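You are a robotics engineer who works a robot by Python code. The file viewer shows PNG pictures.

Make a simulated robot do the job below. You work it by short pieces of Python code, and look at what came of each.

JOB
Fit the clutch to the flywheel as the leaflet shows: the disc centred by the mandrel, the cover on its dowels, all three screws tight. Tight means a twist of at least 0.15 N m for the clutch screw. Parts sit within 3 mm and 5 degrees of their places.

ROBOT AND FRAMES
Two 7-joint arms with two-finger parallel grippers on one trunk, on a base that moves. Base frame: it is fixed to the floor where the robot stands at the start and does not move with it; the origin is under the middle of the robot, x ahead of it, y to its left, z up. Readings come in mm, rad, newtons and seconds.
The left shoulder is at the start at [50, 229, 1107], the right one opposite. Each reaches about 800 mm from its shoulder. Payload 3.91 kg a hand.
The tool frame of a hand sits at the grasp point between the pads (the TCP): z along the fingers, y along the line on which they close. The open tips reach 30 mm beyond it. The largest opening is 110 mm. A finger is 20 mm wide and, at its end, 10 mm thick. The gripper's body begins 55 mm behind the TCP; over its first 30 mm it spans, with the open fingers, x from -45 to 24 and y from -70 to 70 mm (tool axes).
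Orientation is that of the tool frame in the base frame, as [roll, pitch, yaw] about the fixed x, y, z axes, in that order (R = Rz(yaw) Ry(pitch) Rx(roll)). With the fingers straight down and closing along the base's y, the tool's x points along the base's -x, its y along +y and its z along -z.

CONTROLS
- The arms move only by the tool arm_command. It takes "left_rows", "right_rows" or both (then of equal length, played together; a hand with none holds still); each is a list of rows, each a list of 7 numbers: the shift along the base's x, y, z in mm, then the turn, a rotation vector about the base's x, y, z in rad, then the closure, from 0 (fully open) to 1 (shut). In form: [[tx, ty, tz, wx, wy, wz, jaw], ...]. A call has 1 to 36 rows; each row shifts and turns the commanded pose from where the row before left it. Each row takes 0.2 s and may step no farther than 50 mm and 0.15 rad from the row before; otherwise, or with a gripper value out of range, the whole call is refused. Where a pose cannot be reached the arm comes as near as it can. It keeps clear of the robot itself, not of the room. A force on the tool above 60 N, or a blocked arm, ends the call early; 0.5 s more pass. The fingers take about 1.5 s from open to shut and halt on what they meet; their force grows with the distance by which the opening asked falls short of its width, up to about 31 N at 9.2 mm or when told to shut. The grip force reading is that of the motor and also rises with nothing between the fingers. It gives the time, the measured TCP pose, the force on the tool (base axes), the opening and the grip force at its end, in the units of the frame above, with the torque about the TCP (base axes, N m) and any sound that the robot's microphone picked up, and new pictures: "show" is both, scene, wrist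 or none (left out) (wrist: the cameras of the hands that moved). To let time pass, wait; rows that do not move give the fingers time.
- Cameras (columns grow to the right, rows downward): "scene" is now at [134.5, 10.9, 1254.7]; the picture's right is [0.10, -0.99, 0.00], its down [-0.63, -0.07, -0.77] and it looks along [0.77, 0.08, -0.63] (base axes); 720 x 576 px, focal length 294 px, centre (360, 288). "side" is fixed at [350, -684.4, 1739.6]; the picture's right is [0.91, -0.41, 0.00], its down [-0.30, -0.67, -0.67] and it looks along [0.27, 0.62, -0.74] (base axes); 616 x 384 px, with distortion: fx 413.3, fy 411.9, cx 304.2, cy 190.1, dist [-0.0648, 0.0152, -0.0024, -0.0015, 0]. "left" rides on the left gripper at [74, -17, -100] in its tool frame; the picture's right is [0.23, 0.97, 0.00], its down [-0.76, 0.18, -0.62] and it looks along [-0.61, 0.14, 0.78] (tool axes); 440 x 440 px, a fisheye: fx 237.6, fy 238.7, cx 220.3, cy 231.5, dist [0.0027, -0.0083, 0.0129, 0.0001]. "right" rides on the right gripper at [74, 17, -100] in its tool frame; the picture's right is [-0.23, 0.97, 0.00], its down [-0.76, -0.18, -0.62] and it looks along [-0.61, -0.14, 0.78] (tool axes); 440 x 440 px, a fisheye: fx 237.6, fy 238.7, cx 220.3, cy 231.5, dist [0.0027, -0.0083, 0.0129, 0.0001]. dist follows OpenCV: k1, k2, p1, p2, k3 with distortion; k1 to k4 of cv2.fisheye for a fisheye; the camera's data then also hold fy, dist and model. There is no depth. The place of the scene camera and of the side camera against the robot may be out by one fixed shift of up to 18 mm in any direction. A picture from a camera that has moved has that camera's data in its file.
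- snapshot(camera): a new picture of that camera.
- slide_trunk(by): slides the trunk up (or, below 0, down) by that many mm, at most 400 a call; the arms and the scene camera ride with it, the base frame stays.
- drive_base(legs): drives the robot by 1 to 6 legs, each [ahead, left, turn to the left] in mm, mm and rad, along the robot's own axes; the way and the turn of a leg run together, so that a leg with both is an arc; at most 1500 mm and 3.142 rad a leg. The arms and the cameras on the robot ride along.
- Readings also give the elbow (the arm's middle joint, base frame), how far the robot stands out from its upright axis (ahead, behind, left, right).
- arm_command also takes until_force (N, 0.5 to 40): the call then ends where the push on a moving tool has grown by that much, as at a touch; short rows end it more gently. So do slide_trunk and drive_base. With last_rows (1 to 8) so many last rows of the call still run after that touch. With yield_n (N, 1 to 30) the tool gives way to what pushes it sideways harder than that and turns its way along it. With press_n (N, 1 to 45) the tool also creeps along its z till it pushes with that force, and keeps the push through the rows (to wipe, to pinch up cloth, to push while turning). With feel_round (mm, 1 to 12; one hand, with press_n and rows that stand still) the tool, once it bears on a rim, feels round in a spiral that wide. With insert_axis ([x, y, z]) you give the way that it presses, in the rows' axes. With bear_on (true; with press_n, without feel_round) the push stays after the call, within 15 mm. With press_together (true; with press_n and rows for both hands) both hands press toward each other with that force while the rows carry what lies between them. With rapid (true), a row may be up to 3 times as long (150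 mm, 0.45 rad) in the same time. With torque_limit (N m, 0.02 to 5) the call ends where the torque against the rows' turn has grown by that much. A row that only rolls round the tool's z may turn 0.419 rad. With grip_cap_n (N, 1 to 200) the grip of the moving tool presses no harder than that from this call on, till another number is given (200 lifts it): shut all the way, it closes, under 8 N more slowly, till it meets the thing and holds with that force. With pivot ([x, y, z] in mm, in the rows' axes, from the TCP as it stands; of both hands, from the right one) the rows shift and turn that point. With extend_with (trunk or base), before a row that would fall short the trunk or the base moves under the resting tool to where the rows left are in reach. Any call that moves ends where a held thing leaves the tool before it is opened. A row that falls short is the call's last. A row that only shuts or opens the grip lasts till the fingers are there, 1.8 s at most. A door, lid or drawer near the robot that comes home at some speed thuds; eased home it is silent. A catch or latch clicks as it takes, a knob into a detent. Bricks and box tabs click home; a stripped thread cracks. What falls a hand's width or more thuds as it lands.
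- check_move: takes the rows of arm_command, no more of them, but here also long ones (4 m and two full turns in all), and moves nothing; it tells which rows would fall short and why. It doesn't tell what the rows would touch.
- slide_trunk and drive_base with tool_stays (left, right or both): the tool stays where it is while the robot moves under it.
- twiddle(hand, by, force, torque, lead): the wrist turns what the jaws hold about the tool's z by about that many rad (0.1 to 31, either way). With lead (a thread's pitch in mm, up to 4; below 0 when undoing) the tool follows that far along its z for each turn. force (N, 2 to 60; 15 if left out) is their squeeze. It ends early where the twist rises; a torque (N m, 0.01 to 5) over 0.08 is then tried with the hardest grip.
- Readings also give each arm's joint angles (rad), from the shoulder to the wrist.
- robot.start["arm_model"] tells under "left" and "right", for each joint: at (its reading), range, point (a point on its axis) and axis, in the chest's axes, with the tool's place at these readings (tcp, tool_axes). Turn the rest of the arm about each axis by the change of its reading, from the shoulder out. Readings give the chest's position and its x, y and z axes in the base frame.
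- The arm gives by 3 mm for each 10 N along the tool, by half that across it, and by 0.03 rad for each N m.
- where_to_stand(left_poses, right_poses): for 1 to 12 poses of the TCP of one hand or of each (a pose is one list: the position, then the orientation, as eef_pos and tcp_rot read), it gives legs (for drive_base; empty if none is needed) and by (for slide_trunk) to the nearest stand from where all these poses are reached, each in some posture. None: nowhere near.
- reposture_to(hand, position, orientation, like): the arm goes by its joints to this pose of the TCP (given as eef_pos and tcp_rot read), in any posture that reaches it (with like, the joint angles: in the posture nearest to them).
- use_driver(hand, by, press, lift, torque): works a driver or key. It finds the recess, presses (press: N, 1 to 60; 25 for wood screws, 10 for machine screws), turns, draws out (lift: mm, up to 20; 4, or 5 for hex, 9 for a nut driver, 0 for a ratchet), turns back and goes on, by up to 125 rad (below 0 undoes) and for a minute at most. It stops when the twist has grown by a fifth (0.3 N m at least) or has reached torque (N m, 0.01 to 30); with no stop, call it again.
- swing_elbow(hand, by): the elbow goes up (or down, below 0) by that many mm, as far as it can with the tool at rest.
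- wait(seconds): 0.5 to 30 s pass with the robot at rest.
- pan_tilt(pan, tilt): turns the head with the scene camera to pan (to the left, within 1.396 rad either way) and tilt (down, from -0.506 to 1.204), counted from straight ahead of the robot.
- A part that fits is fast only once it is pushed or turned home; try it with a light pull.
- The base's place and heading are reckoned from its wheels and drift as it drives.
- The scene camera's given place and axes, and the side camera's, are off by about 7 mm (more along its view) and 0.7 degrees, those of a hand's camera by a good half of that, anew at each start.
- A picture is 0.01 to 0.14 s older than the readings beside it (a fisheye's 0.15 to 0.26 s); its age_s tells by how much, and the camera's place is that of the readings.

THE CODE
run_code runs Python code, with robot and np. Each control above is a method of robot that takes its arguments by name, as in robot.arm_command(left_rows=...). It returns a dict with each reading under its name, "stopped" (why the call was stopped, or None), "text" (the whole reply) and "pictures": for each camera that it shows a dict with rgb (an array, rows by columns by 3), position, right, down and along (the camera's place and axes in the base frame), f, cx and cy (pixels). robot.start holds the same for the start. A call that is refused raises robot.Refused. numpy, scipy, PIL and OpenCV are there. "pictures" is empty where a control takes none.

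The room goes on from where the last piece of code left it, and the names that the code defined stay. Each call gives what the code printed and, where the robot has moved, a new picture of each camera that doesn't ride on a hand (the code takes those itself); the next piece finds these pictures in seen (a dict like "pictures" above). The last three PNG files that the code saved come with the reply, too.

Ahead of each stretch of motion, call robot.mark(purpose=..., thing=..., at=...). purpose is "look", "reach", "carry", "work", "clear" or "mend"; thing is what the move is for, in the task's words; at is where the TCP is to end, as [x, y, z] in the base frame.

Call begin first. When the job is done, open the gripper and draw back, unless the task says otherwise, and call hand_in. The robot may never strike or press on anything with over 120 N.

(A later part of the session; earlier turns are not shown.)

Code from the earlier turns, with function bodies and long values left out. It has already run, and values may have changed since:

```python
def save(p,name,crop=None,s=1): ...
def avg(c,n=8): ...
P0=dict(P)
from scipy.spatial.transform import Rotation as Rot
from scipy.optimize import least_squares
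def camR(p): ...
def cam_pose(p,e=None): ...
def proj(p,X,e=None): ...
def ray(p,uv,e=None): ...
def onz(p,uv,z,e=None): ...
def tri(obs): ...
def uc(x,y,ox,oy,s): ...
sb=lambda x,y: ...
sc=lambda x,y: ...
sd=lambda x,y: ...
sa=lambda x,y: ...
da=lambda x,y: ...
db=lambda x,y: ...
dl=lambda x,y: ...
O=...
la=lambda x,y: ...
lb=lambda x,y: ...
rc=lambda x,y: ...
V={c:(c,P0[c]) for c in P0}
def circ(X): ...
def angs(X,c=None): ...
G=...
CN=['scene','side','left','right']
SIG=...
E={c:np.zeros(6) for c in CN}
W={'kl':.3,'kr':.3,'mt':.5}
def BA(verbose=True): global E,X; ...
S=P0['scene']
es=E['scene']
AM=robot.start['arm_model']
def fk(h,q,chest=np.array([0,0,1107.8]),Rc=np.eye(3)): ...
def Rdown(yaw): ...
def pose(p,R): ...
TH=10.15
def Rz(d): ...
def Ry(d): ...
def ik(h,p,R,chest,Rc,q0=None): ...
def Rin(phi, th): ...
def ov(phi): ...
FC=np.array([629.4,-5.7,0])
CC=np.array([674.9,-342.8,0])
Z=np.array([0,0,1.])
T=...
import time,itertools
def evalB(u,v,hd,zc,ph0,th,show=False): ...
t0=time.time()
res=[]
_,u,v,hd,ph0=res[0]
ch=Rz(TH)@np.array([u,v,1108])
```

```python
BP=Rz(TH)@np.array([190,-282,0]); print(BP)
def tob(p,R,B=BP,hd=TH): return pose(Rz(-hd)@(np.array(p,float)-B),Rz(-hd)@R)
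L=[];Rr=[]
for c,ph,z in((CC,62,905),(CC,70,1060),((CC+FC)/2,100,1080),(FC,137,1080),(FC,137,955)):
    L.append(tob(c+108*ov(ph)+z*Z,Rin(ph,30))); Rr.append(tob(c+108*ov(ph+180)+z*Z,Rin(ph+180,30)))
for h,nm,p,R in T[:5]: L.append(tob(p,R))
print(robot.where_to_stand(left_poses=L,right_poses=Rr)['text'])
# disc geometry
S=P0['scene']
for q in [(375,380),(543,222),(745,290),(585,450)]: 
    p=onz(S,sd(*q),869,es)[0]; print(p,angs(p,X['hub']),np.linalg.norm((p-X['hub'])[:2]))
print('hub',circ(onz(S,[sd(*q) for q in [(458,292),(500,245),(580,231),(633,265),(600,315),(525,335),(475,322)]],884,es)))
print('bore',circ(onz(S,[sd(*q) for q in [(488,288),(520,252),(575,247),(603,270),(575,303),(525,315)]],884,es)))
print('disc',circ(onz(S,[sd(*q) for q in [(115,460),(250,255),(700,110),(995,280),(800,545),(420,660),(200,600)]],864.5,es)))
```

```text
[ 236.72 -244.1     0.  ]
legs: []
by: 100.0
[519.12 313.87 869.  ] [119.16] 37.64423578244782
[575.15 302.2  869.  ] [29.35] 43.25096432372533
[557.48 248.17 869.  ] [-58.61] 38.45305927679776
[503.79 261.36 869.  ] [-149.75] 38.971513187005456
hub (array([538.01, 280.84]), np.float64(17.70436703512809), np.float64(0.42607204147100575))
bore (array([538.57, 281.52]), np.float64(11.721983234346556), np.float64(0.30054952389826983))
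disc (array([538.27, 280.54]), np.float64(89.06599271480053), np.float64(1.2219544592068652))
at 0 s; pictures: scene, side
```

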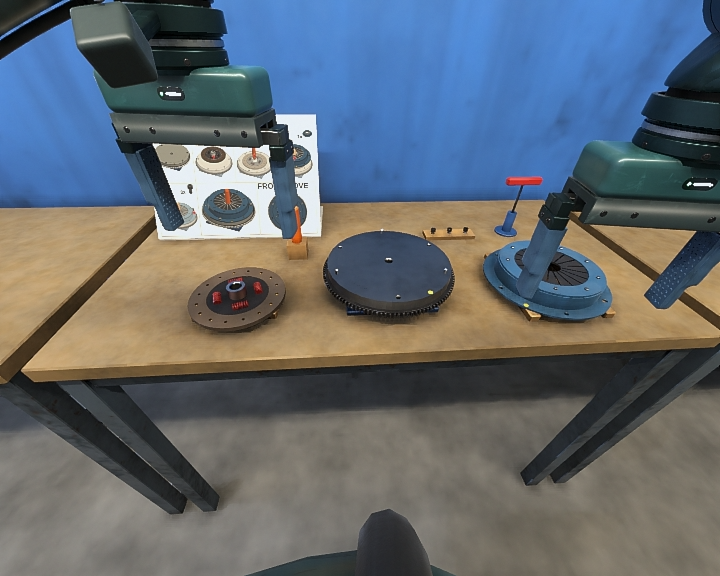

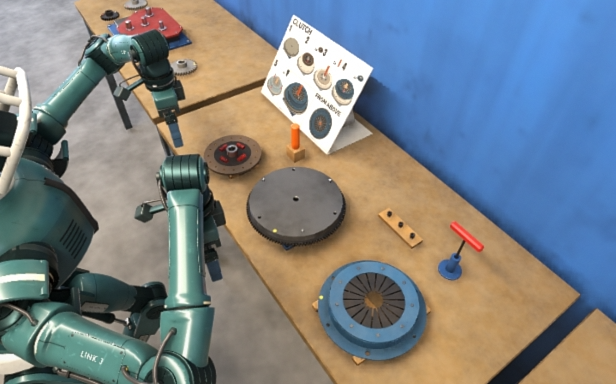

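```python
for i,l in enumerate(L): print('L',i,robot.where_to_stand(left_poses=[l])['text'].replace('\n',' '))
for i,l in enumerate(Rr): print('R',i,robot.where_to_stand(right_poses=[l])['text'].replace('\n',' '))
leg=Rz(-TH/2)@BP
robot.mark(purpose='reach',thing='clutch disc',at=[587,-16,1126])
r=robot.drive_base(legs=[[float(leg[0]),float(leg[1]),float(np.radians(TH))]]); print(r['text']); ST=r
P1={c:avg(c) for c in CN}
save(P1['left'],'a.png',None,2.5); save(P1['right'],'b.png',None,2.5)
```

```text
L 0 legs: [[75.0, 0.0, 0.0]] by: 0.0
L 1 legs: [[75.0, 0.0, 0.0]] by: 0.0
L 2 legs: [] by: 0.0
L 3 legs: [] by: 0.0
L 4 legs: [] by: 0.0
L 5 legs: [] by: 0.0
L 6 legs: [] by: 0.0
L 7 legs: [[75.0, 0.0, 0.0]] by: 0.0
L 8 legs: [[75.0, 0.0, 0.0]] by: 0.0
L 9 legs: [] by: 0.0
R 0 legs: [] by: 0.0
R 1 legs: [] by: 0.0
R 2 legs: [] by: 0.0
R 3 legs: [[75.0, 75.0, 0.0]] by: 0.0
R 4 legs: [[75.0, 0.0, 0.0]] by: 0.0
time: 3.0
left_eef_pos: [591.4, -24.6, 1125.2]
left_tcp_rot: [3.141, 0.0, -2.968]
left_force: [-0.7, 0.0, -0.2]
left_wrist_torque: [-0.01, -0.01, -0.01]
left_width: 110.0
left_gripper_force: 0.2
left_joint angles: [1.911, 0.712, -1.295, 1.848, -1.159, 1.96, -1.885]
left_elbow: [447.2, 210.5, 1195.4]
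right_eef_pos: [638.1, -377.0, 1087.9]
right_tcp_rot: [-3.142, 0.0, -2.969]
right_force: [0.3, -0.4, 0.5]
right_wrist_torque: [-0.03, -0.02, -0.02]
right_width: 109.8
right_gripper_force: 0.1
right_joint angles: [1.698, 0.819, -1.131, 1.997, -1.246, 2.011, -1.871]
right_elbow: [586.9, -642.5, 1143.5]
trunk travel left (down, up): [-327.0, 176.0]
robot x, y, heading: [238.3, -251.8, 0.171]
stands out: [429.0, 295.0, 484.0, 511.0]
chest position: [241.4, -250.8, 1107.7]
chest axes: [[0.9851, 0.1723, 0.0003], [-0.1723, 0.9851, -0.0004], [-0.0003, 0.0003, 1.0]]
head pan, tilt: [0.103, 0.684]
at 3 s; pictures: scene, side, a.png, b.png
```

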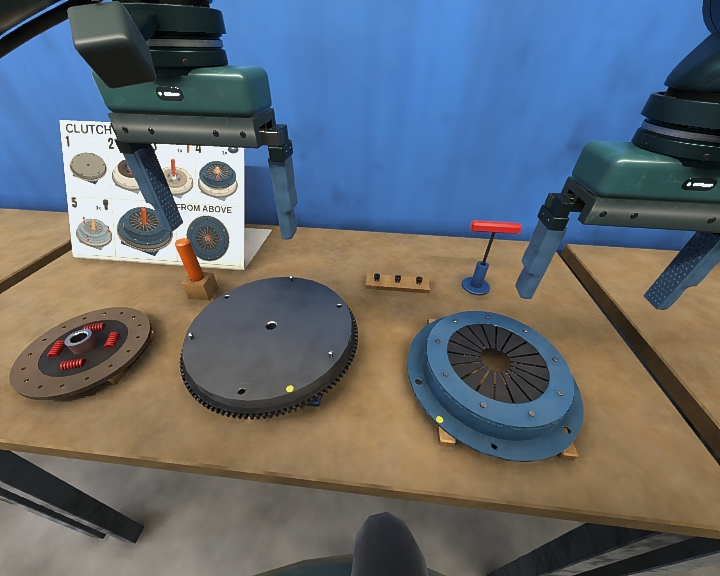

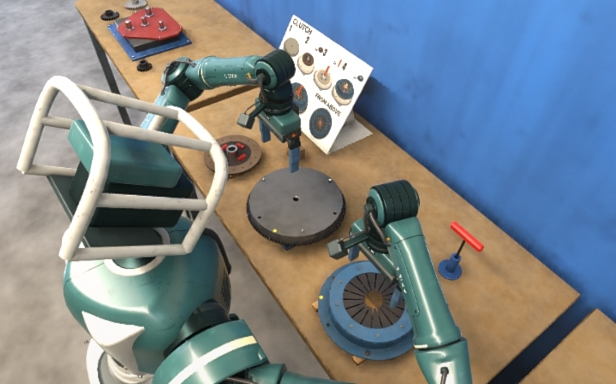

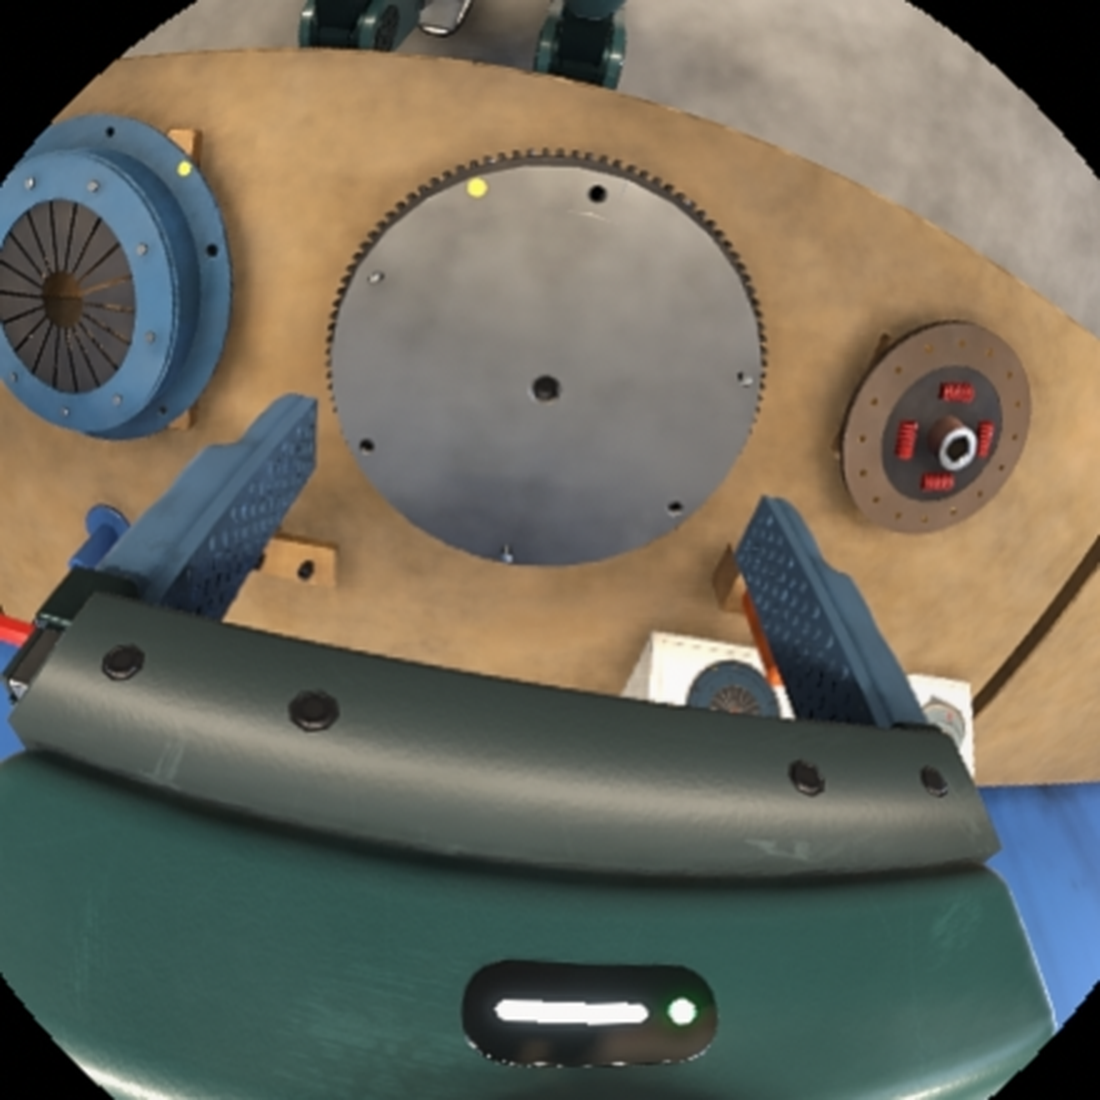

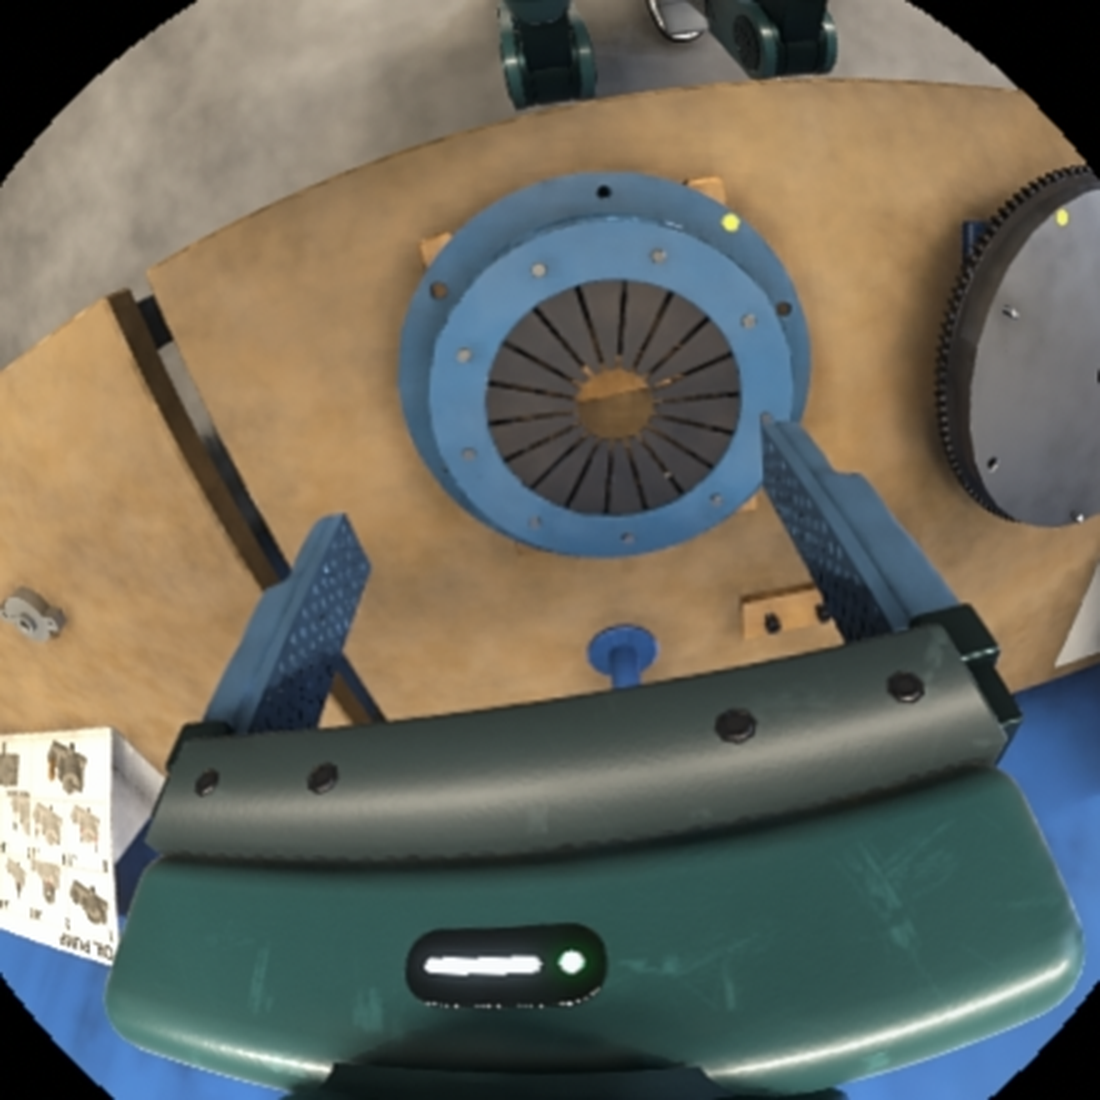

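```python
save(P1['scene'],'a.png',(170,230,370,430),6)
save(P1['scene'],'b.png',(355,210,595,470),5)
save(P1['scene'],'c.png',(50,110,260,280),6)
```

```text
at 3 s; pictures: a.png, b.png, c.png
```

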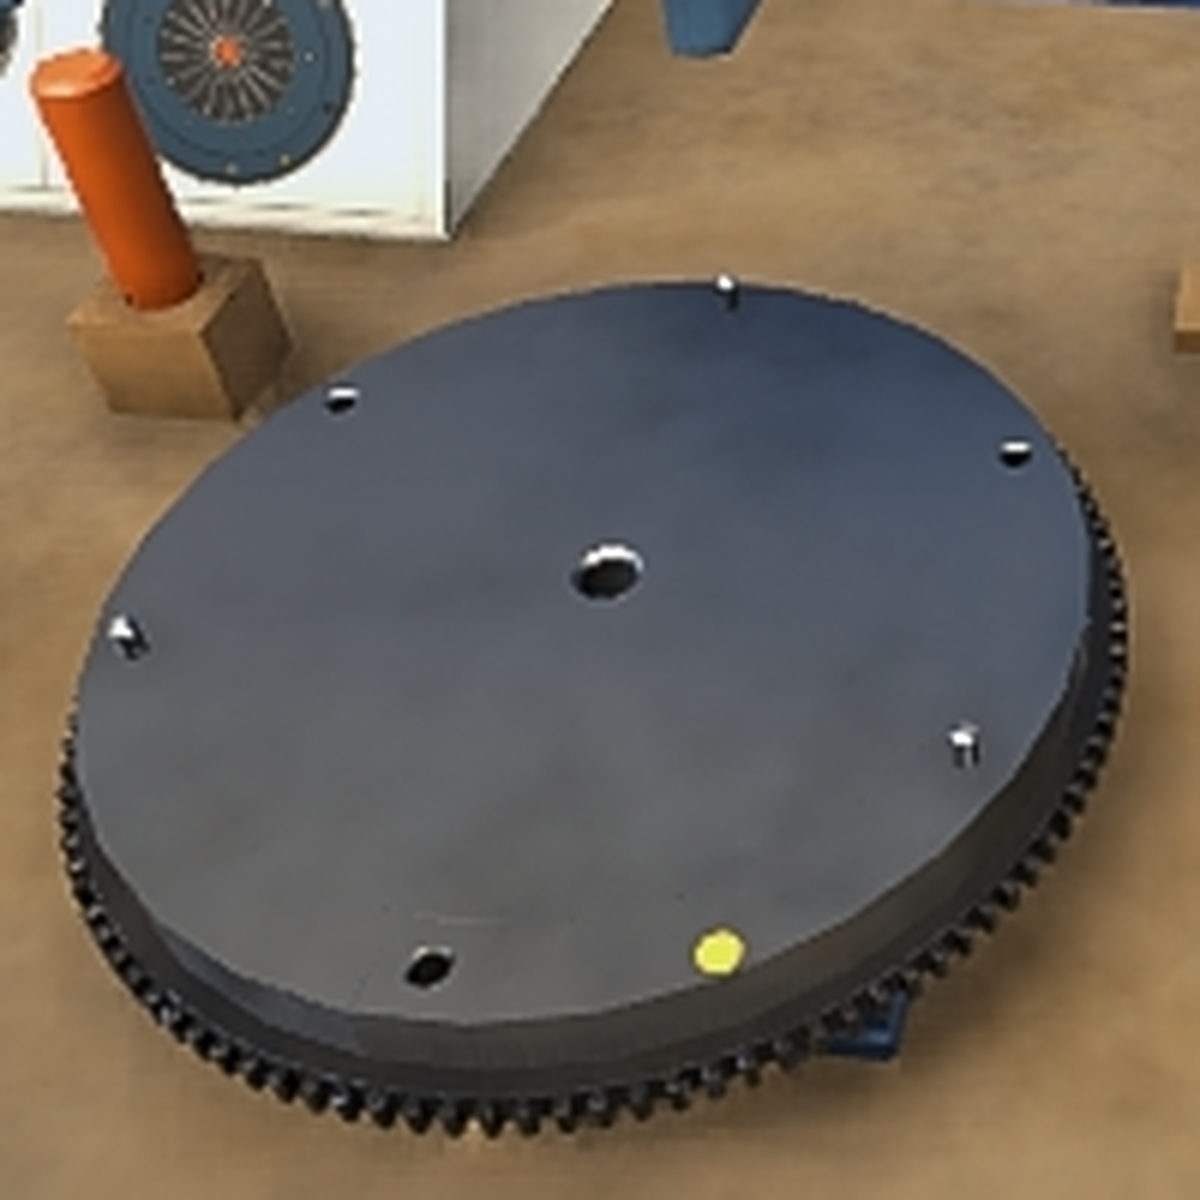

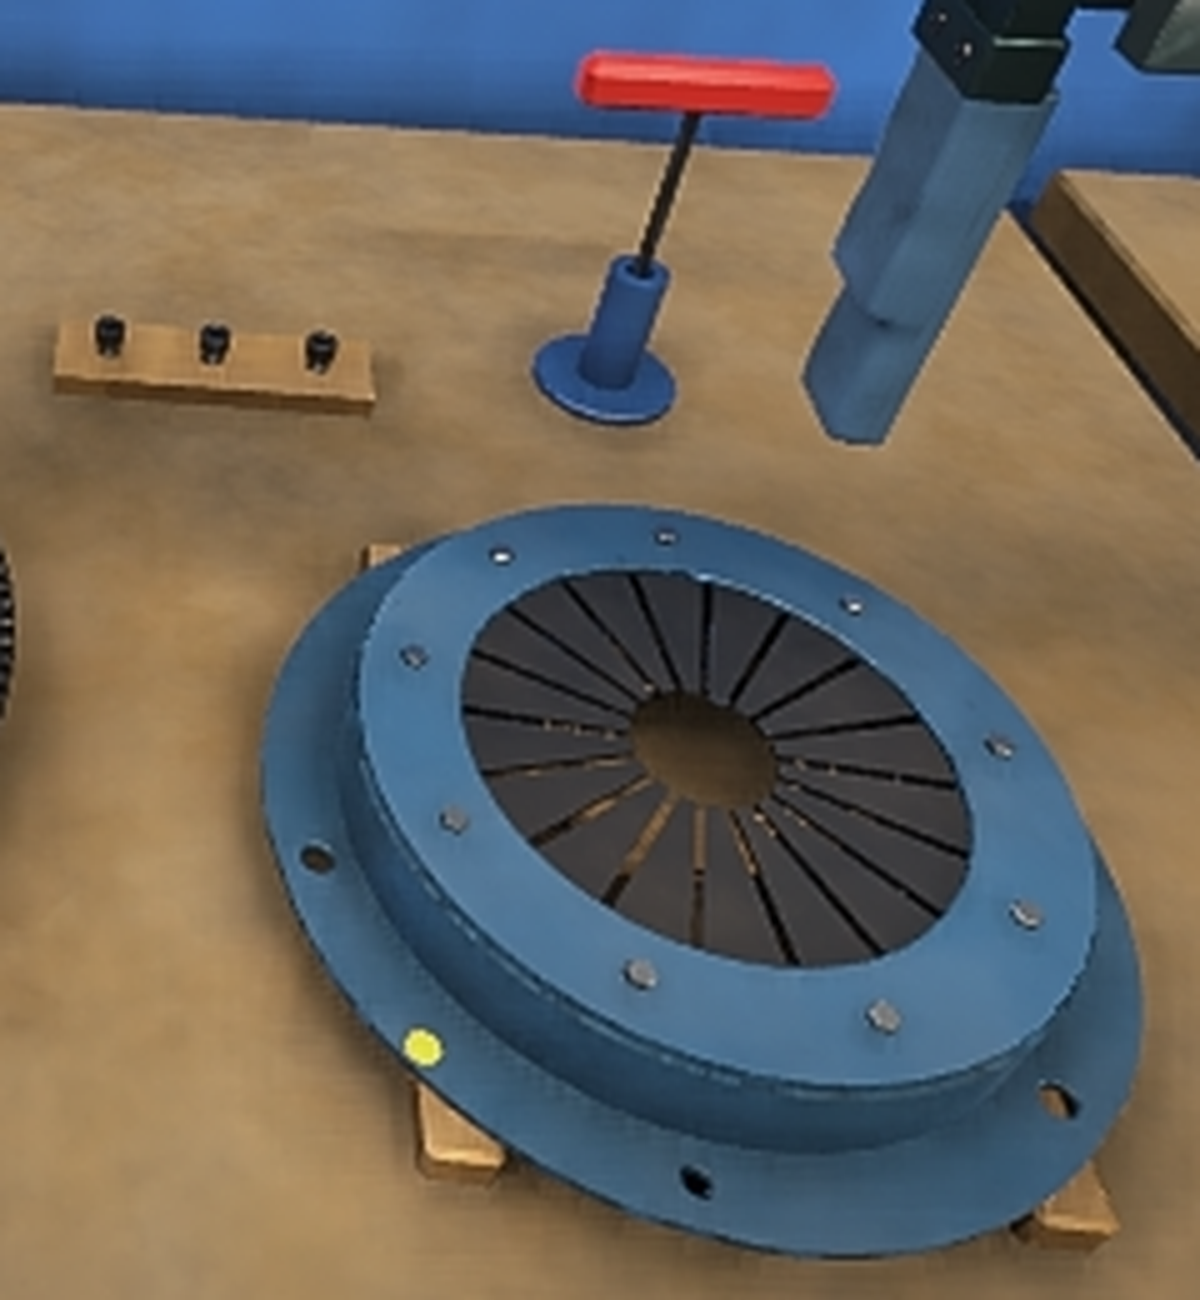

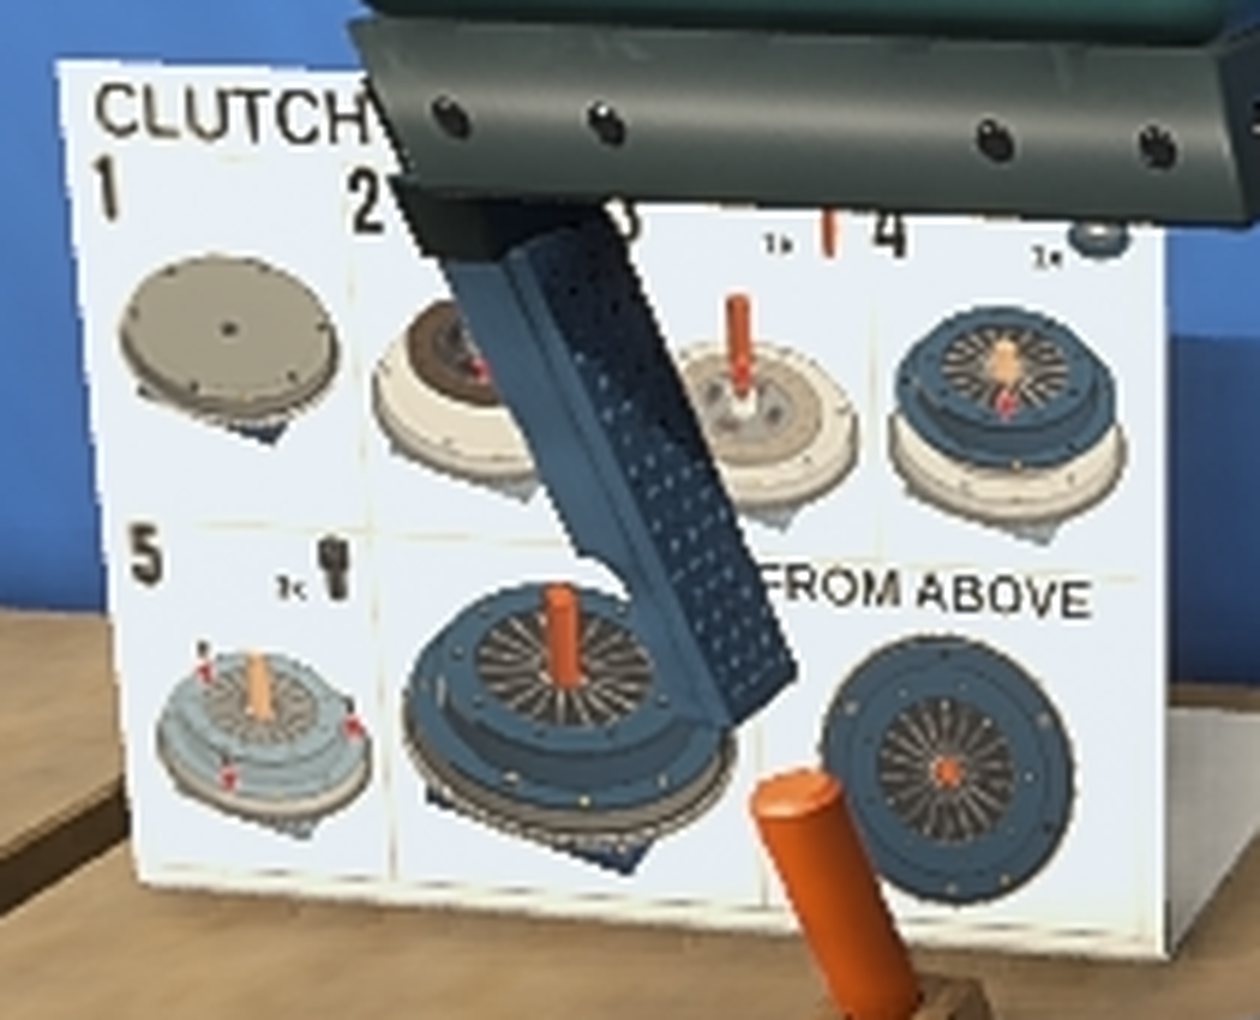

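```python
save(P1['scene'],'a.png',(0,295,165,410),7)
save(P1['left'],'b.png',(120,50,320,240),6)
save(P1['left'],'c.png',(325,120,425,220),10)
```

```text
at 3 s; pictures: a.png, b.png, c.png
```

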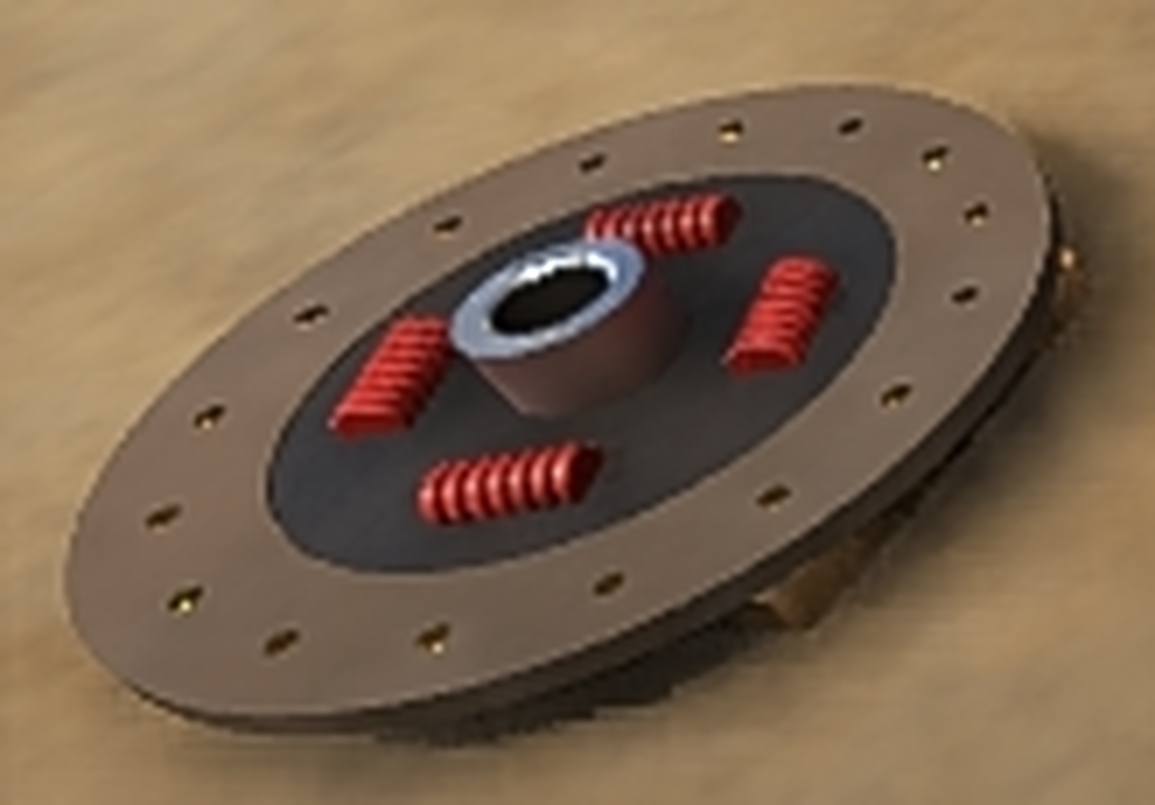

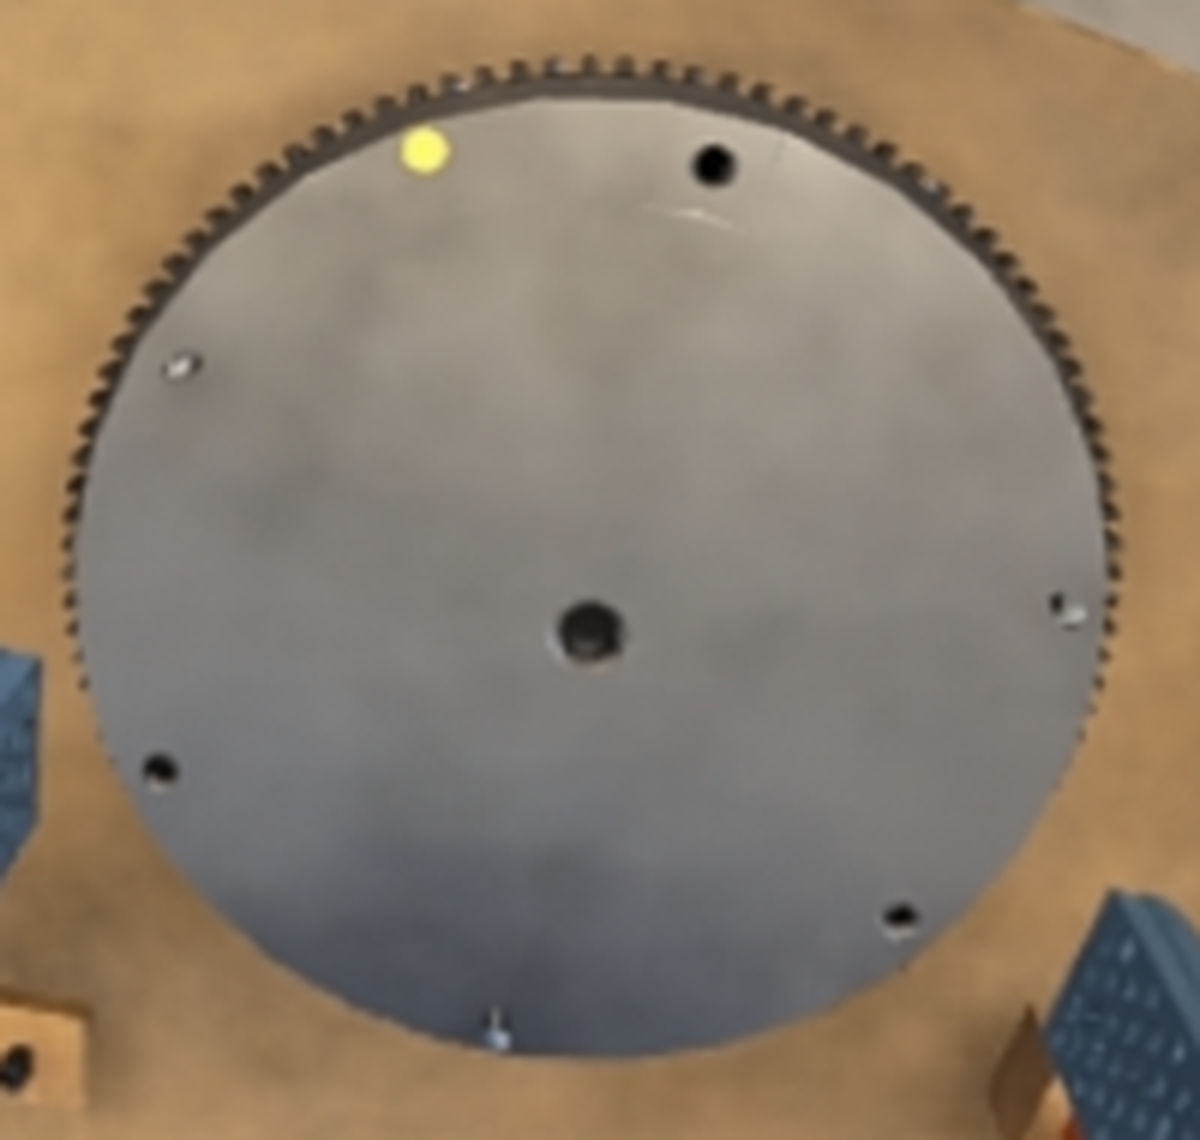

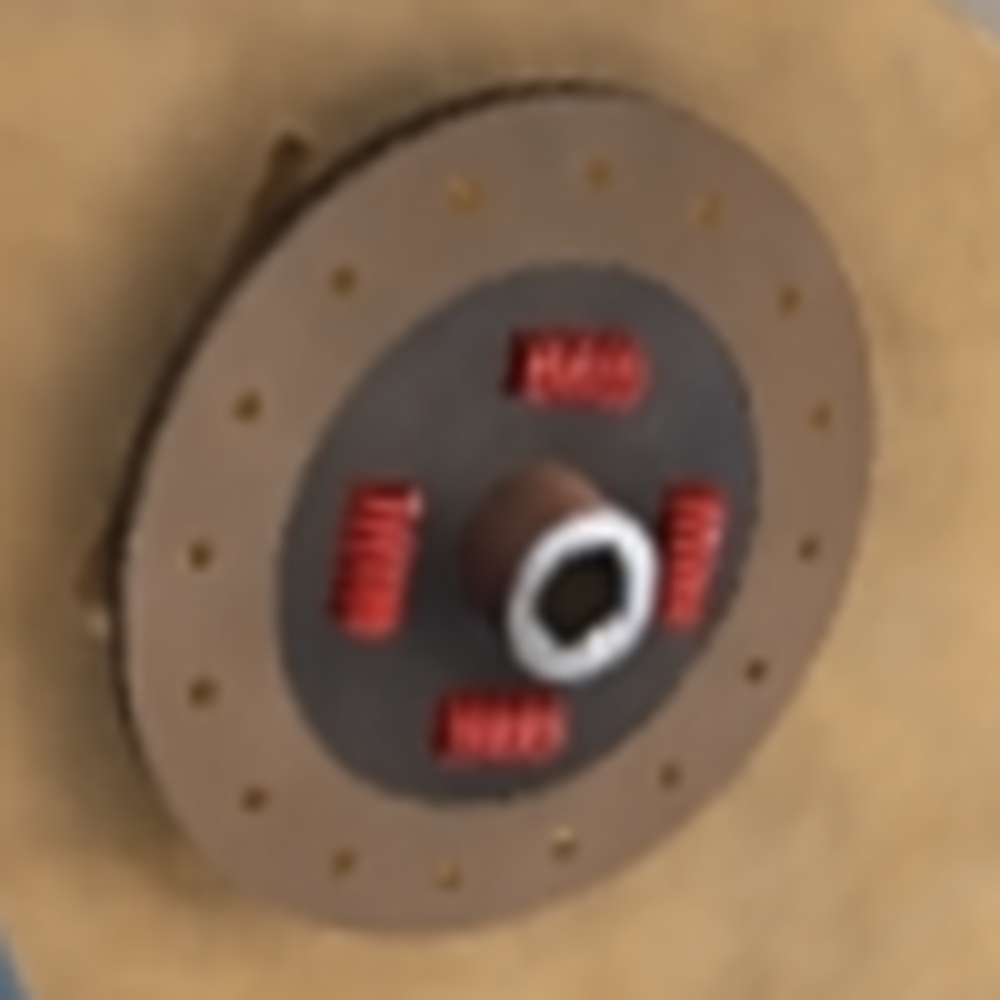

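```python
for c in('scene','left','right'): V[c+'1']=(c,P1[c])
STAND={v:(0 if v in CN else 1) for v in V}; STAND['side']=1
def add(v,fn,d):
    for k,q in d.items(): O.setdefault(k,{})[v]=fn(*q)
def addnear(v,fn,pts,keys,shift=(0,0),tol=5):
    pr=proj(V[v][1],[X[k] for k in keys],E[V[v][0]])+shift
    for q in pts:
        uv=fn(*q); d=np.linalg.norm(pr-uv,axis=1); j=d.argmin()
        if d[j]<tol: O[keys[j]][v]=uv
        else: print('no match',q,d[j])
def mk(ox,oy,s): return lambda x,y:uc(x,y,ox,oy,s)
add('scene1',mk(170,230,6),{'fc':(608,572),'fy':(719,952),'h1':(430,966),'h2':(1016,452),'h3':(342,400),'d1':(122,629),'d2':(963,739),'d3':(726,284),'mt':(77,72),'lf2':(447,239)})
add('scene1',mk(355,210,5),{'cy':(422,1047),'ca':(317,857),'cb':(696,1182),'cc':(1060,1101),'cr1':(641,972),'cr2':(883,1015),'cr3':(1026,912),'cr4':(1000,745),'cr5':(853,604),'cr6':(666,537),'cr7':(502,554),'cr8':(414,655),'cr9':(453,818),'s1':(110,325),'s2':(215,333),'s3':(322,340),'kh':(639,267),'kl':(578,78),'kr':(835,91)})
add('scene1',mk(50,110,6),{'lf3':(139,882)})
add('scene1',mk(0,295,7),{'hub':(550,298)})
add('left1',mk(120,50,6),{'fc':(589,635),'fy':(424,151),'h1':(713,165),'h2':(160,772),'h3':(900,919),'d1':(176,367),'d2':(1072,612),'d3':(497,1038)})
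O['d1']['left1'],O['d2']['left1']=O['d2']['left1'],O['d1']['left1']
add('left1',mk(325,120,10),{'hub':(584,596)})
def blob(p,uv,rad=3.0,it=3):
    im=p['rgb'].astype(float); u,v=uv
    for i in range(it):
        x0=int(u-rad-3);y0=int(v-rad-3);n=int(2*rad+8)
        pa=im[y0:y0+n,x0:x0+n]; yy,xx=np.mgrid[y0:y0+pa.shape[0],x0:x0+pa.shape[1]]+.5
        d=np.hypot(xx-u,yy-v); bg=np.median(pa[(d>rad)&(d<rad+1.8)],0)
        w=np.linalg.norm(pa-bg,axis=2); w=np.clip(w-.25*w[d<rad].max(),0,None)*(d<rad)
        u,v=(w*xx).sum()/w.sum(),(w*yy).sum()/w.sum()
    return (u,v)
add('left1',lambda x,y:blob(P1['left'],(x/2.5,y/2.5),3.5),{'cy':(184,168),'ca':(212,250),'cb':(110,131),'cr1':(93,185),'cr2':(30,183),'cr9':(142,249),'cr8':(150,337),'cr7':(117,400),'cr6':(65,412),'cr5':(15,377),'cd':(163,410),'s1':(305,571)})
add('right1',lambda x,y:blob(P1['right'],(x/2.5,y/2.5),4.5),{'cy':(731,222),'ca':(784,309),'cb':(603,191),'cc':(439,290),'cr1':(658,256),'cr2':(539,270),'cr3':(464,355),'cr4':(470,454),'cr5':(535,522),'cr6':(628,537),'cr7':(716,499),'cr9':(749,321),'fy':(1062,217),'h2':(993,464)})
add('right1',mk(0,0,2.5),{'d2':(1013,314),'d3':(1080,518),'s3':(773,627)})
dk=['dr%d'%i for i in range(16)]
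def sh(v,k): return np.array(O[k][v])-proj(V[v][1],X[k],E[V[v][0]])[0]
addnear('scene1',mk(0,295,7),[(731,130),(850,125),(935,156),(976,213),(965,294),(896,394),(773,495),(609,583),(433,638),(281,641),(185,600),(162,516),(209,415),(310,314),(447,224),(592,162)],dk,sh('scene1','hub'))
addnear('left1',mk(325,120,10),[(464,194),(597,173),(709,209),(789,298),(821,415),(808,547),(756,670),(670,775),(564,846),(448,875),(343,861),(253,797),(203,690),(199,554),(246,406),(343,280)],dk,sh('left1','hub'))
G['ctop'].append('cr6')
for k in('d1','d2','d3','s1','s2','s3','lf1','lf2','lf3'): W[k]=.6
from scipy.sparse import lil_matrix
SO={0:np.zeros(3)}; REF=1
VE={}
def BA(verbose=True):
    global X,E,SO,VE
    keys=[k for k in O if len(O[k])>=2]
    X0=np.array([X[k] if k in X else tri([(V[v][1],uv,E[V[v][0]]) for v,uv in O[k].items()])[0] for k in keys])
    idx={k:i for i,k in enumerate(keys)}
    vs=[v for v in V if any(v in O[k] for k in keys)]
    dat={v:([idx[k] for k in keys if v in O[k]],np.array([O[k][v] for k in keys if v in O[k]]),np.array([W.get(k,1) for k in keys if v in O[k]])[:,None]) for v in vs}
    sts=sorted(set(STAND.get(v,REF) for v in vs)-{REF}); ns=len(sts); ss=np.array([6,6,.6]); sv=np.array([.3,.3,.3,.001,.001,.001])
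    n0=24+3*ns+6*len(vs); gi=[[idx[k] for k in ks if k in idx] for ks in G.values()]
    def un(x):
        e={c:x[6*i:6*i+6]*np.array(SIG[c]) for i,c in enumerate(CN)}
        so={s:x[24+3*i:27+3*i]*ss for i,s in enumerate(sts)}
        ve={v:x[24+3*ns+6*i:30+3*ns+6*i]*sv for i,v in enumerate(vs)}
        return e,so,ve,x[n0:].reshape(-1,3)
    def pv(v,Y,e,so,ve):
        s=STAND.get(v,REF)
        if s!=REF: Y=Y@Rz(so[s][2]).T+np.r_[so[s][:2],0]
        return proj(V[v][1],Y,e[V[v][0]]+ve[v])
    def f(x):
        e,so,ve,Xs=un(x); r=[x[:n0]]
        for v,(ii,uv,w) in dat.items():
            d=((pv(v,Xs[ii],e,so,ve)-uv)/0.25*w).ravel(); r.append(d/(1+(d/3)**2)**.25)
        for ii in gi:
            if ii: z=Xs[ii,2]; r.append((z-z.mean())/0.25)
        return np.concatenate(r)
    s=least_squares(f,np.r_[np.concatenate([E[c]/np.array(SIG[c]) for c in CN]),np.zeros(n0-24),X0.ravel()],max_nfev=12)
    E,SO,VE,Xs=un(s.x); X=dict(zip(keys,Xs))
    sdv=np.sqrt(np.diag(np.linalg.inv(s.jac.T@s.jac)))
    for i,c in enumerate(CN): print(c,E[c][:3],E[c][3:]*1000,'+-',sdv[6*i:6*i+6]*np.array(SIG[c])*[1,1,1,1e3,1e3,1e3])
    print('cost',s.cost,len(s.fun)-len(s.x),SO)
    for k in keys:
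        if verbose is True or (verbose and k in verbose): print(k,X[k],sdv[n0+3*idx[k]:n0+3+3*idx[k]],{v:round(float(np.linalg.norm(pv(v,X[k],E,SO,VE)[0]-uv)),1) for v,uv in O[k].items()})
t0=time.time();BA([k for k in O if k[:2] not in('dr','cr')]);print(time.time()-t0)
def rep():
    print('disc',circ([X[k] for k in dk]),X['dr0'][2],'cover',circ([X[k] for k in G['ctop']]),X['cr1'][2])
    for k in ['fy','h1','h2','h3','d1','d2','d3']: print(k,np.linalg.norm((X[k]-X['fc'])[:2]).round(2),angs(X[k],X['fc']),end='; ')
    cc=circ([X[k] for k in G['ctop']])[0]
    for k in G['cfl']: print(k,np.linalg.norm(X[k][:2]-cc).round(2),angs(X[k],cc),end='; ')
rep()
```

```text
scene [ 5.63 10.78  5.37] [ -7.38   7.49 -13.23] +- [1.71 1.82 2.18 1.54 2.5  2.17]
side [4.88 1.61 6.54] [ 3.24  2.85 -4.14] +- [2.79 2.73 5.55 2.37 2.67 2.72]
left [1.04 1.89 6.19] [ 1.08  2.11 -7.02] +- [1.92 1.66 2.1  1.96 2.17 2.46]
right [-2.02 -0.76 -6.78] [-0.25 -0.38  4.75] +- [1.89 1.62 2.1  2.15 2.52 2.59]
cost 95.6325535152549 348 {0: array([-5.31,  4.99, -0.11])}
fc [635.44  -9.9  907.38] [2.11 2.28 3.16] {'scene': 0.2, 'side': 0.3, 'left': 0.2, 'scene1': 0.2, 'left1': 0.2}
fy [545.09 -86.37 907.3 ] [1.85 1.9  3.15] {'scene': 0.1, 'side': 0.2, 'left': 0.1, 'right': 0.3, 'scene1': 0.1, 'left1': 0.2, 'right1': 0.2}
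h1 [524.98 -29.95 907.39] [1.88 2.16 3.16] {'scene': 0.5, 'side': 0.1, 'scene1': 0.4, 'left1': 0.2}
h2 [708.58 -95.85 907.41] [2.35 1.94 3.16] {'scene': 0.3, 'side': 0.2, 'scene1': 0.1, 'left1': 0.3, 'right1': 0.4}
h3 [673.47  95.54 907.26] [2.37 2.93 3.16] {'scene': 0.2, 'side': 0.1, 'scene1': 0.2, 'left1': 0.0}
d1 [578.86  87.48 915.2 ] [2.09 2.85 3.13] {'scene': 0.2, 'side': 0.2, 'left': 0.4, 'right': 0.2, 'scene1': 0.2, 'left1': 0.2}
d2 [ 606.86 -118.68  915.24] [1.96 1.81 3.13] {'scene': 0.2, 'side': 0.4, 'right': 0.2, 'scene1': 0.5, 'left1': 0.5, 'right1': 0.7}
d3 [746.25  10.45 915.25] [2.65 2.49 3.14] {'scene': 0.2, 'side': 0.1, 'scene1': 0.4, 'left1': 0.4, 'right1': 0.4}
hub [543.67 277.31 884.52] [2.35 4.11 3.36] {'scene': 0.2, 'side': 0.3, 'left': 0.1, 'scene1': 0.2, 'left1': 0.3}
cy [ 583.56 -277.87  862.6 ] [1.88 1.68 3.42] {'scene': 0.2, 'side': 0.2, 'right': 0.3, 'left': 0.1, 'scene1': 0.2, 'left1': 0.2, 'right1': 0.2}
s1 [ 863.58 -125.66  863.82] [3.34 2.08 3.51] {'scene': 0.1, 'side': 0.2, 'scene1': 0.7, 'left1': 0.7}
s2 [ 872.55 -169.32  863.82] [3.41 2.03 3.51] {'scene': 0.2, 'side': 0.1, 'scene1': 0.3}
s3 [ 880.76 -213.74  863.79] [3.42 1.98 3.51] {'scene': 0.3, 'side': 0.1, 'scene1': 0.4, 'right1': 0.4}
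kl [ 910.54 -288.73  984.52] [4.23 2.25 3.18] {'scene': 0.2, 'side': 0.2, 'scene1': 0.1}
kr [ 922.88 -379.07  987.58] [4.21 2.51 3.11] {'scene': 0.2, 'side': 0.3, 'scene1': 0.1}
kh [ 917.68 -333.17  902.26] [3.62 2.15 3.27] {'scene': 0.0, 'side': 0.2, 'scene1': 0.2}
lf1 [ 968.51  198.48 1105.75] [4.4  3.95 2.48] {'scene': 0.1, 'side': 0.1}
lf2 [822.5  174.14 843.15] [3.45 3.66 3.8 ] {'scene': 0.4, 'side': 0.4, 'scene1': 0.1}
lf3 [748.04 588.62 843.19] [3.7  6.69 3.8 ] {'scene': 0.3, 'side': 0.2, 'scene1': 0.1}
ca [ 632.62 -243.4   862.7 ] [2.01 1.66 3.43] {'scene': 0.4, 'side': 0.5, 'left': 0.1, 'right': 0.3, 'scene1': 0.1, 'left1': 0.3, 'right1': 0.1}
cb [ 568.1  -345.92  862.54] [1.88 1.87 3.43] {'scene': 0.4, 'side': 0.1, 'right': 0.2, 'scene1': 0.3, 'left1': 0.1, 'right1': 0.2}
cc [ 616.46 -438.14  862.38] [2.06 2.32 3.43] {'scene': 0.2, 'side': 0.0, 'right': 0.4, 'scene1': 0.4, 'right1': 0.4}
mt [728.01 208.28 962.92] [3.63 4.67 3.56] {'side': 0.5, 'right': 0.4, 'scene1': 0.3}
1.2119364738464355
disc (array([543.63, 277.13]), np.float64(74.65552779905671), np.float64(0.16920297130862863)) 865.3535641654643 cover (array([ 681.03, -345.66]), np.float64(84.60484077757278), np.float64(0.13148941240538461)) 896.3086336367128
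fy 118.36 [-139.76]; h1 112.26 [-169.72]; h2 112.85 [-49.6]; h3 112.1 [70.17]; d1 112.62 [120.15]; d2 112.47 [-104.72]; d3 112.66 [10.41]; cy 118.72 [145.18]; ca 113.14 [115.33]; cb 112.92 [-179.87]; cc 112.79 [-124.92];
at 3 s; pictures: none, as the robot has not moved
```

```python
from scipy.spatial.transform import Slerp
def cur(h): return np.array(ST[h+'_eef_pos'],float),Rot.from_euler('xyz',ST[h+'_tcp_rot']).as_matrix()
JAW={'left':0.,'right':0.}
def jw(mm): return float(np.clip(1-mm/110,0,1))
def curve(pts,rad=40):
    pts=[np.array(p,float) for p in pts]; out=[pts[0]]
    for a,b,c in zip(pts,pts[1:],pts[2:]):
        la_,lc=np.linalg.norm(a-b),np.linalg.norm(c-b); ra=min(rad,la_*.5); rb=min(rad,lc*.5)
        p0=b+(a-b)/la_*ra; p2=b+(c-b)/lc*rb
        for t in np.linspace(0,1,15): out.append((1-t)**2*p0+2*t*(1-t)*b+t*t*p2)
    out.append(pts[-1]); out=np.array(out); s=np.r_[0,np.cumsum(np.linalg.norm(np.diff(out,axis=0),axis=1))]
    return (lambda f:np.array([np.interp(f*s[-1],s,out[:,i]) for i in range(3)])),s[-1]
def prof(n):
    t=(np.arange(n)+.5)/n; v=np.minimum(1,np.minimum(t,1-t)/.25); v=np.sin(v*np.pi/2); return np.r_[0,np.cumsum(v)/v.sum()]
def sstep(f,a,b): x=np.clip((f-a)/(b-a),0,1); return x if (a<=0 and b>=1) else .5*x+.5*x*x*(3-2*x)
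def torows(ps,Rs,js): return [[*map(float,ps[i+1]-ps[i]),*map(float,Rot.from_matrix(Rs[i+1]@Rs[i].T).as_rotvec()),float(js[i+1])] for i in range(len(ps)-1)]
def plan(h,pts,R=None,jaw=None,step=38,n=None,rad=40,rr=(0,1),jr=(0,1),wmax=.135):
    p0,R0=cur(h); R=R0 if R is None else R; j0=JAW[h]; jaw=j0 if jaw is None else jaw
    c,Ln=curve([p0]+list(pts),rad); rv=Rot.from_matrix(R@R0.T).as_rotvec() if np.ndim(R)==2 else np.array(R)
    for m in ([n] if n else range(2,37)):
        fs=prof(m)
        rows=torows([c(f) for f in fs],[Rot.from_rotvec(rv*sstep(f,*rr)).as_matrix()@R0 for f in fs],[j0+(jaw-j0)*np.clip((f-jr[0])/(jr[1]-jr[0]),0,1) for f in fs])
        a=np.array(rows)
        if np.linalg.norm(a[:,:3],axis=1).max()<=step and np.linalg.norm(a[:,3:6],axis=1).max()<=wmax: break
    return rows
def brief(hs=('left','right')):
    print('t',ST['time'],'stopped:',ST['stopped'],'chest',ST.get('chest position'))
    for h in hs: print(h,ST[h+'_eef_pos'],ST[h+'_tcp_rot'],'F',ST[h+'_force'],'M',ST[h+'_wrist_torque'],'w',ST[h+'_width'],'g',ST[h+'_gripper_force'],'q',ST[h+'_joint angles'])
    for l in ST['text'].split('\n'):
        if l.split(':')[0] not in robot.start: print('  >',l)
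def cmd(left=None,right=None,**kw):
    global ST
    a={}
    if left: a['left_rows']=left; JAW['left']=left[-1][6]
    if right: a['right_rows']=right; JAW['right']=right[-1][6]
    ST=robot.arm_command(**a,**kw); brief([h for h,x in(('left',left),('right',right)) if x]); return ST
def chk(left=None,right=None):
    a={}
    if left: a['left_rows']=left
    if right: a['right_rows']=right
    t=robot.check_move(**a)['text']; print('check:',t); return t
rows=plan('left',[[543.6,277.2,1010],[543.6,277.2,945]],Rdown(75),jw(58),rad=120,step=42)
print(len(rows)); t=chk(left=rows)
```

```text
11
check: every row is in reach
at 3 s; pictures: scene, side
```

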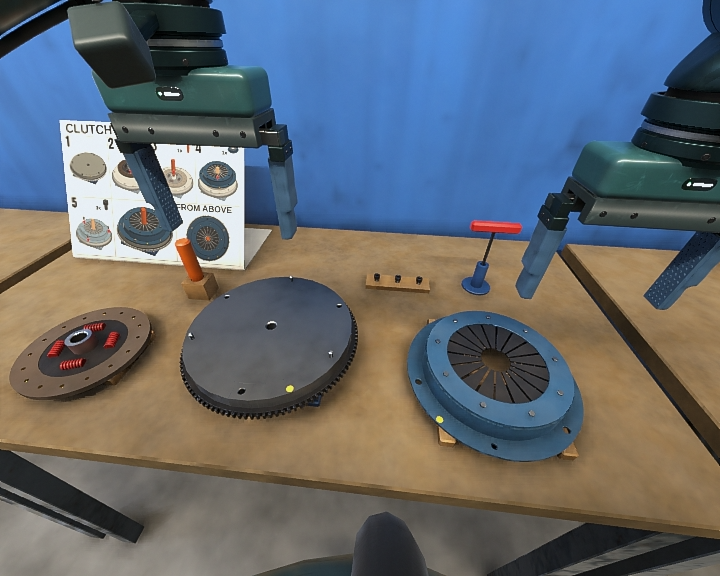

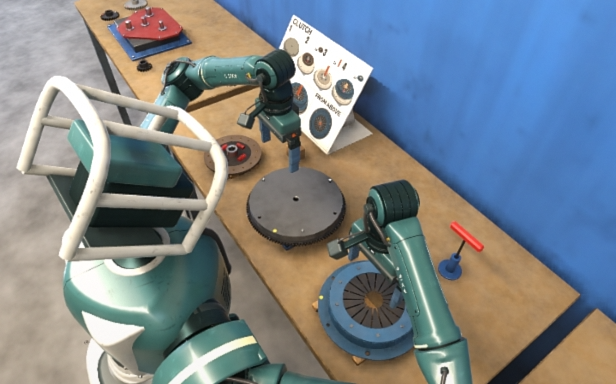

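```python
robot.mark(purpose='reach',thing='clutch disc',at=[543.6,277.2,945])
cmd(left=rows)
P2={c:avg(c) for c in('left','scene')}; S2=ST
save(P2['left'],'a.png',None,3); save(P2['scene'],'b.png',(0,100,260,410),4)
```

```text
t 5.8 stopped: None chest [241.9, -251.3, 1107.3]
left [542.4, 277.6, 944.3] [3.14, 0.0, -1.832] F [-0.5, 0.4, -0.5] M [0.0, -0.02, 0.02] w 59.9 g 0.1 q [1.752, 1.487, -1.677, 1.782, -1.539, 1.642, -1.71]
  > left joints allow a turn about the tool's z of: [1.222, -4.712]
at 6 s; pictures: scene, side, a.png, b.png
```

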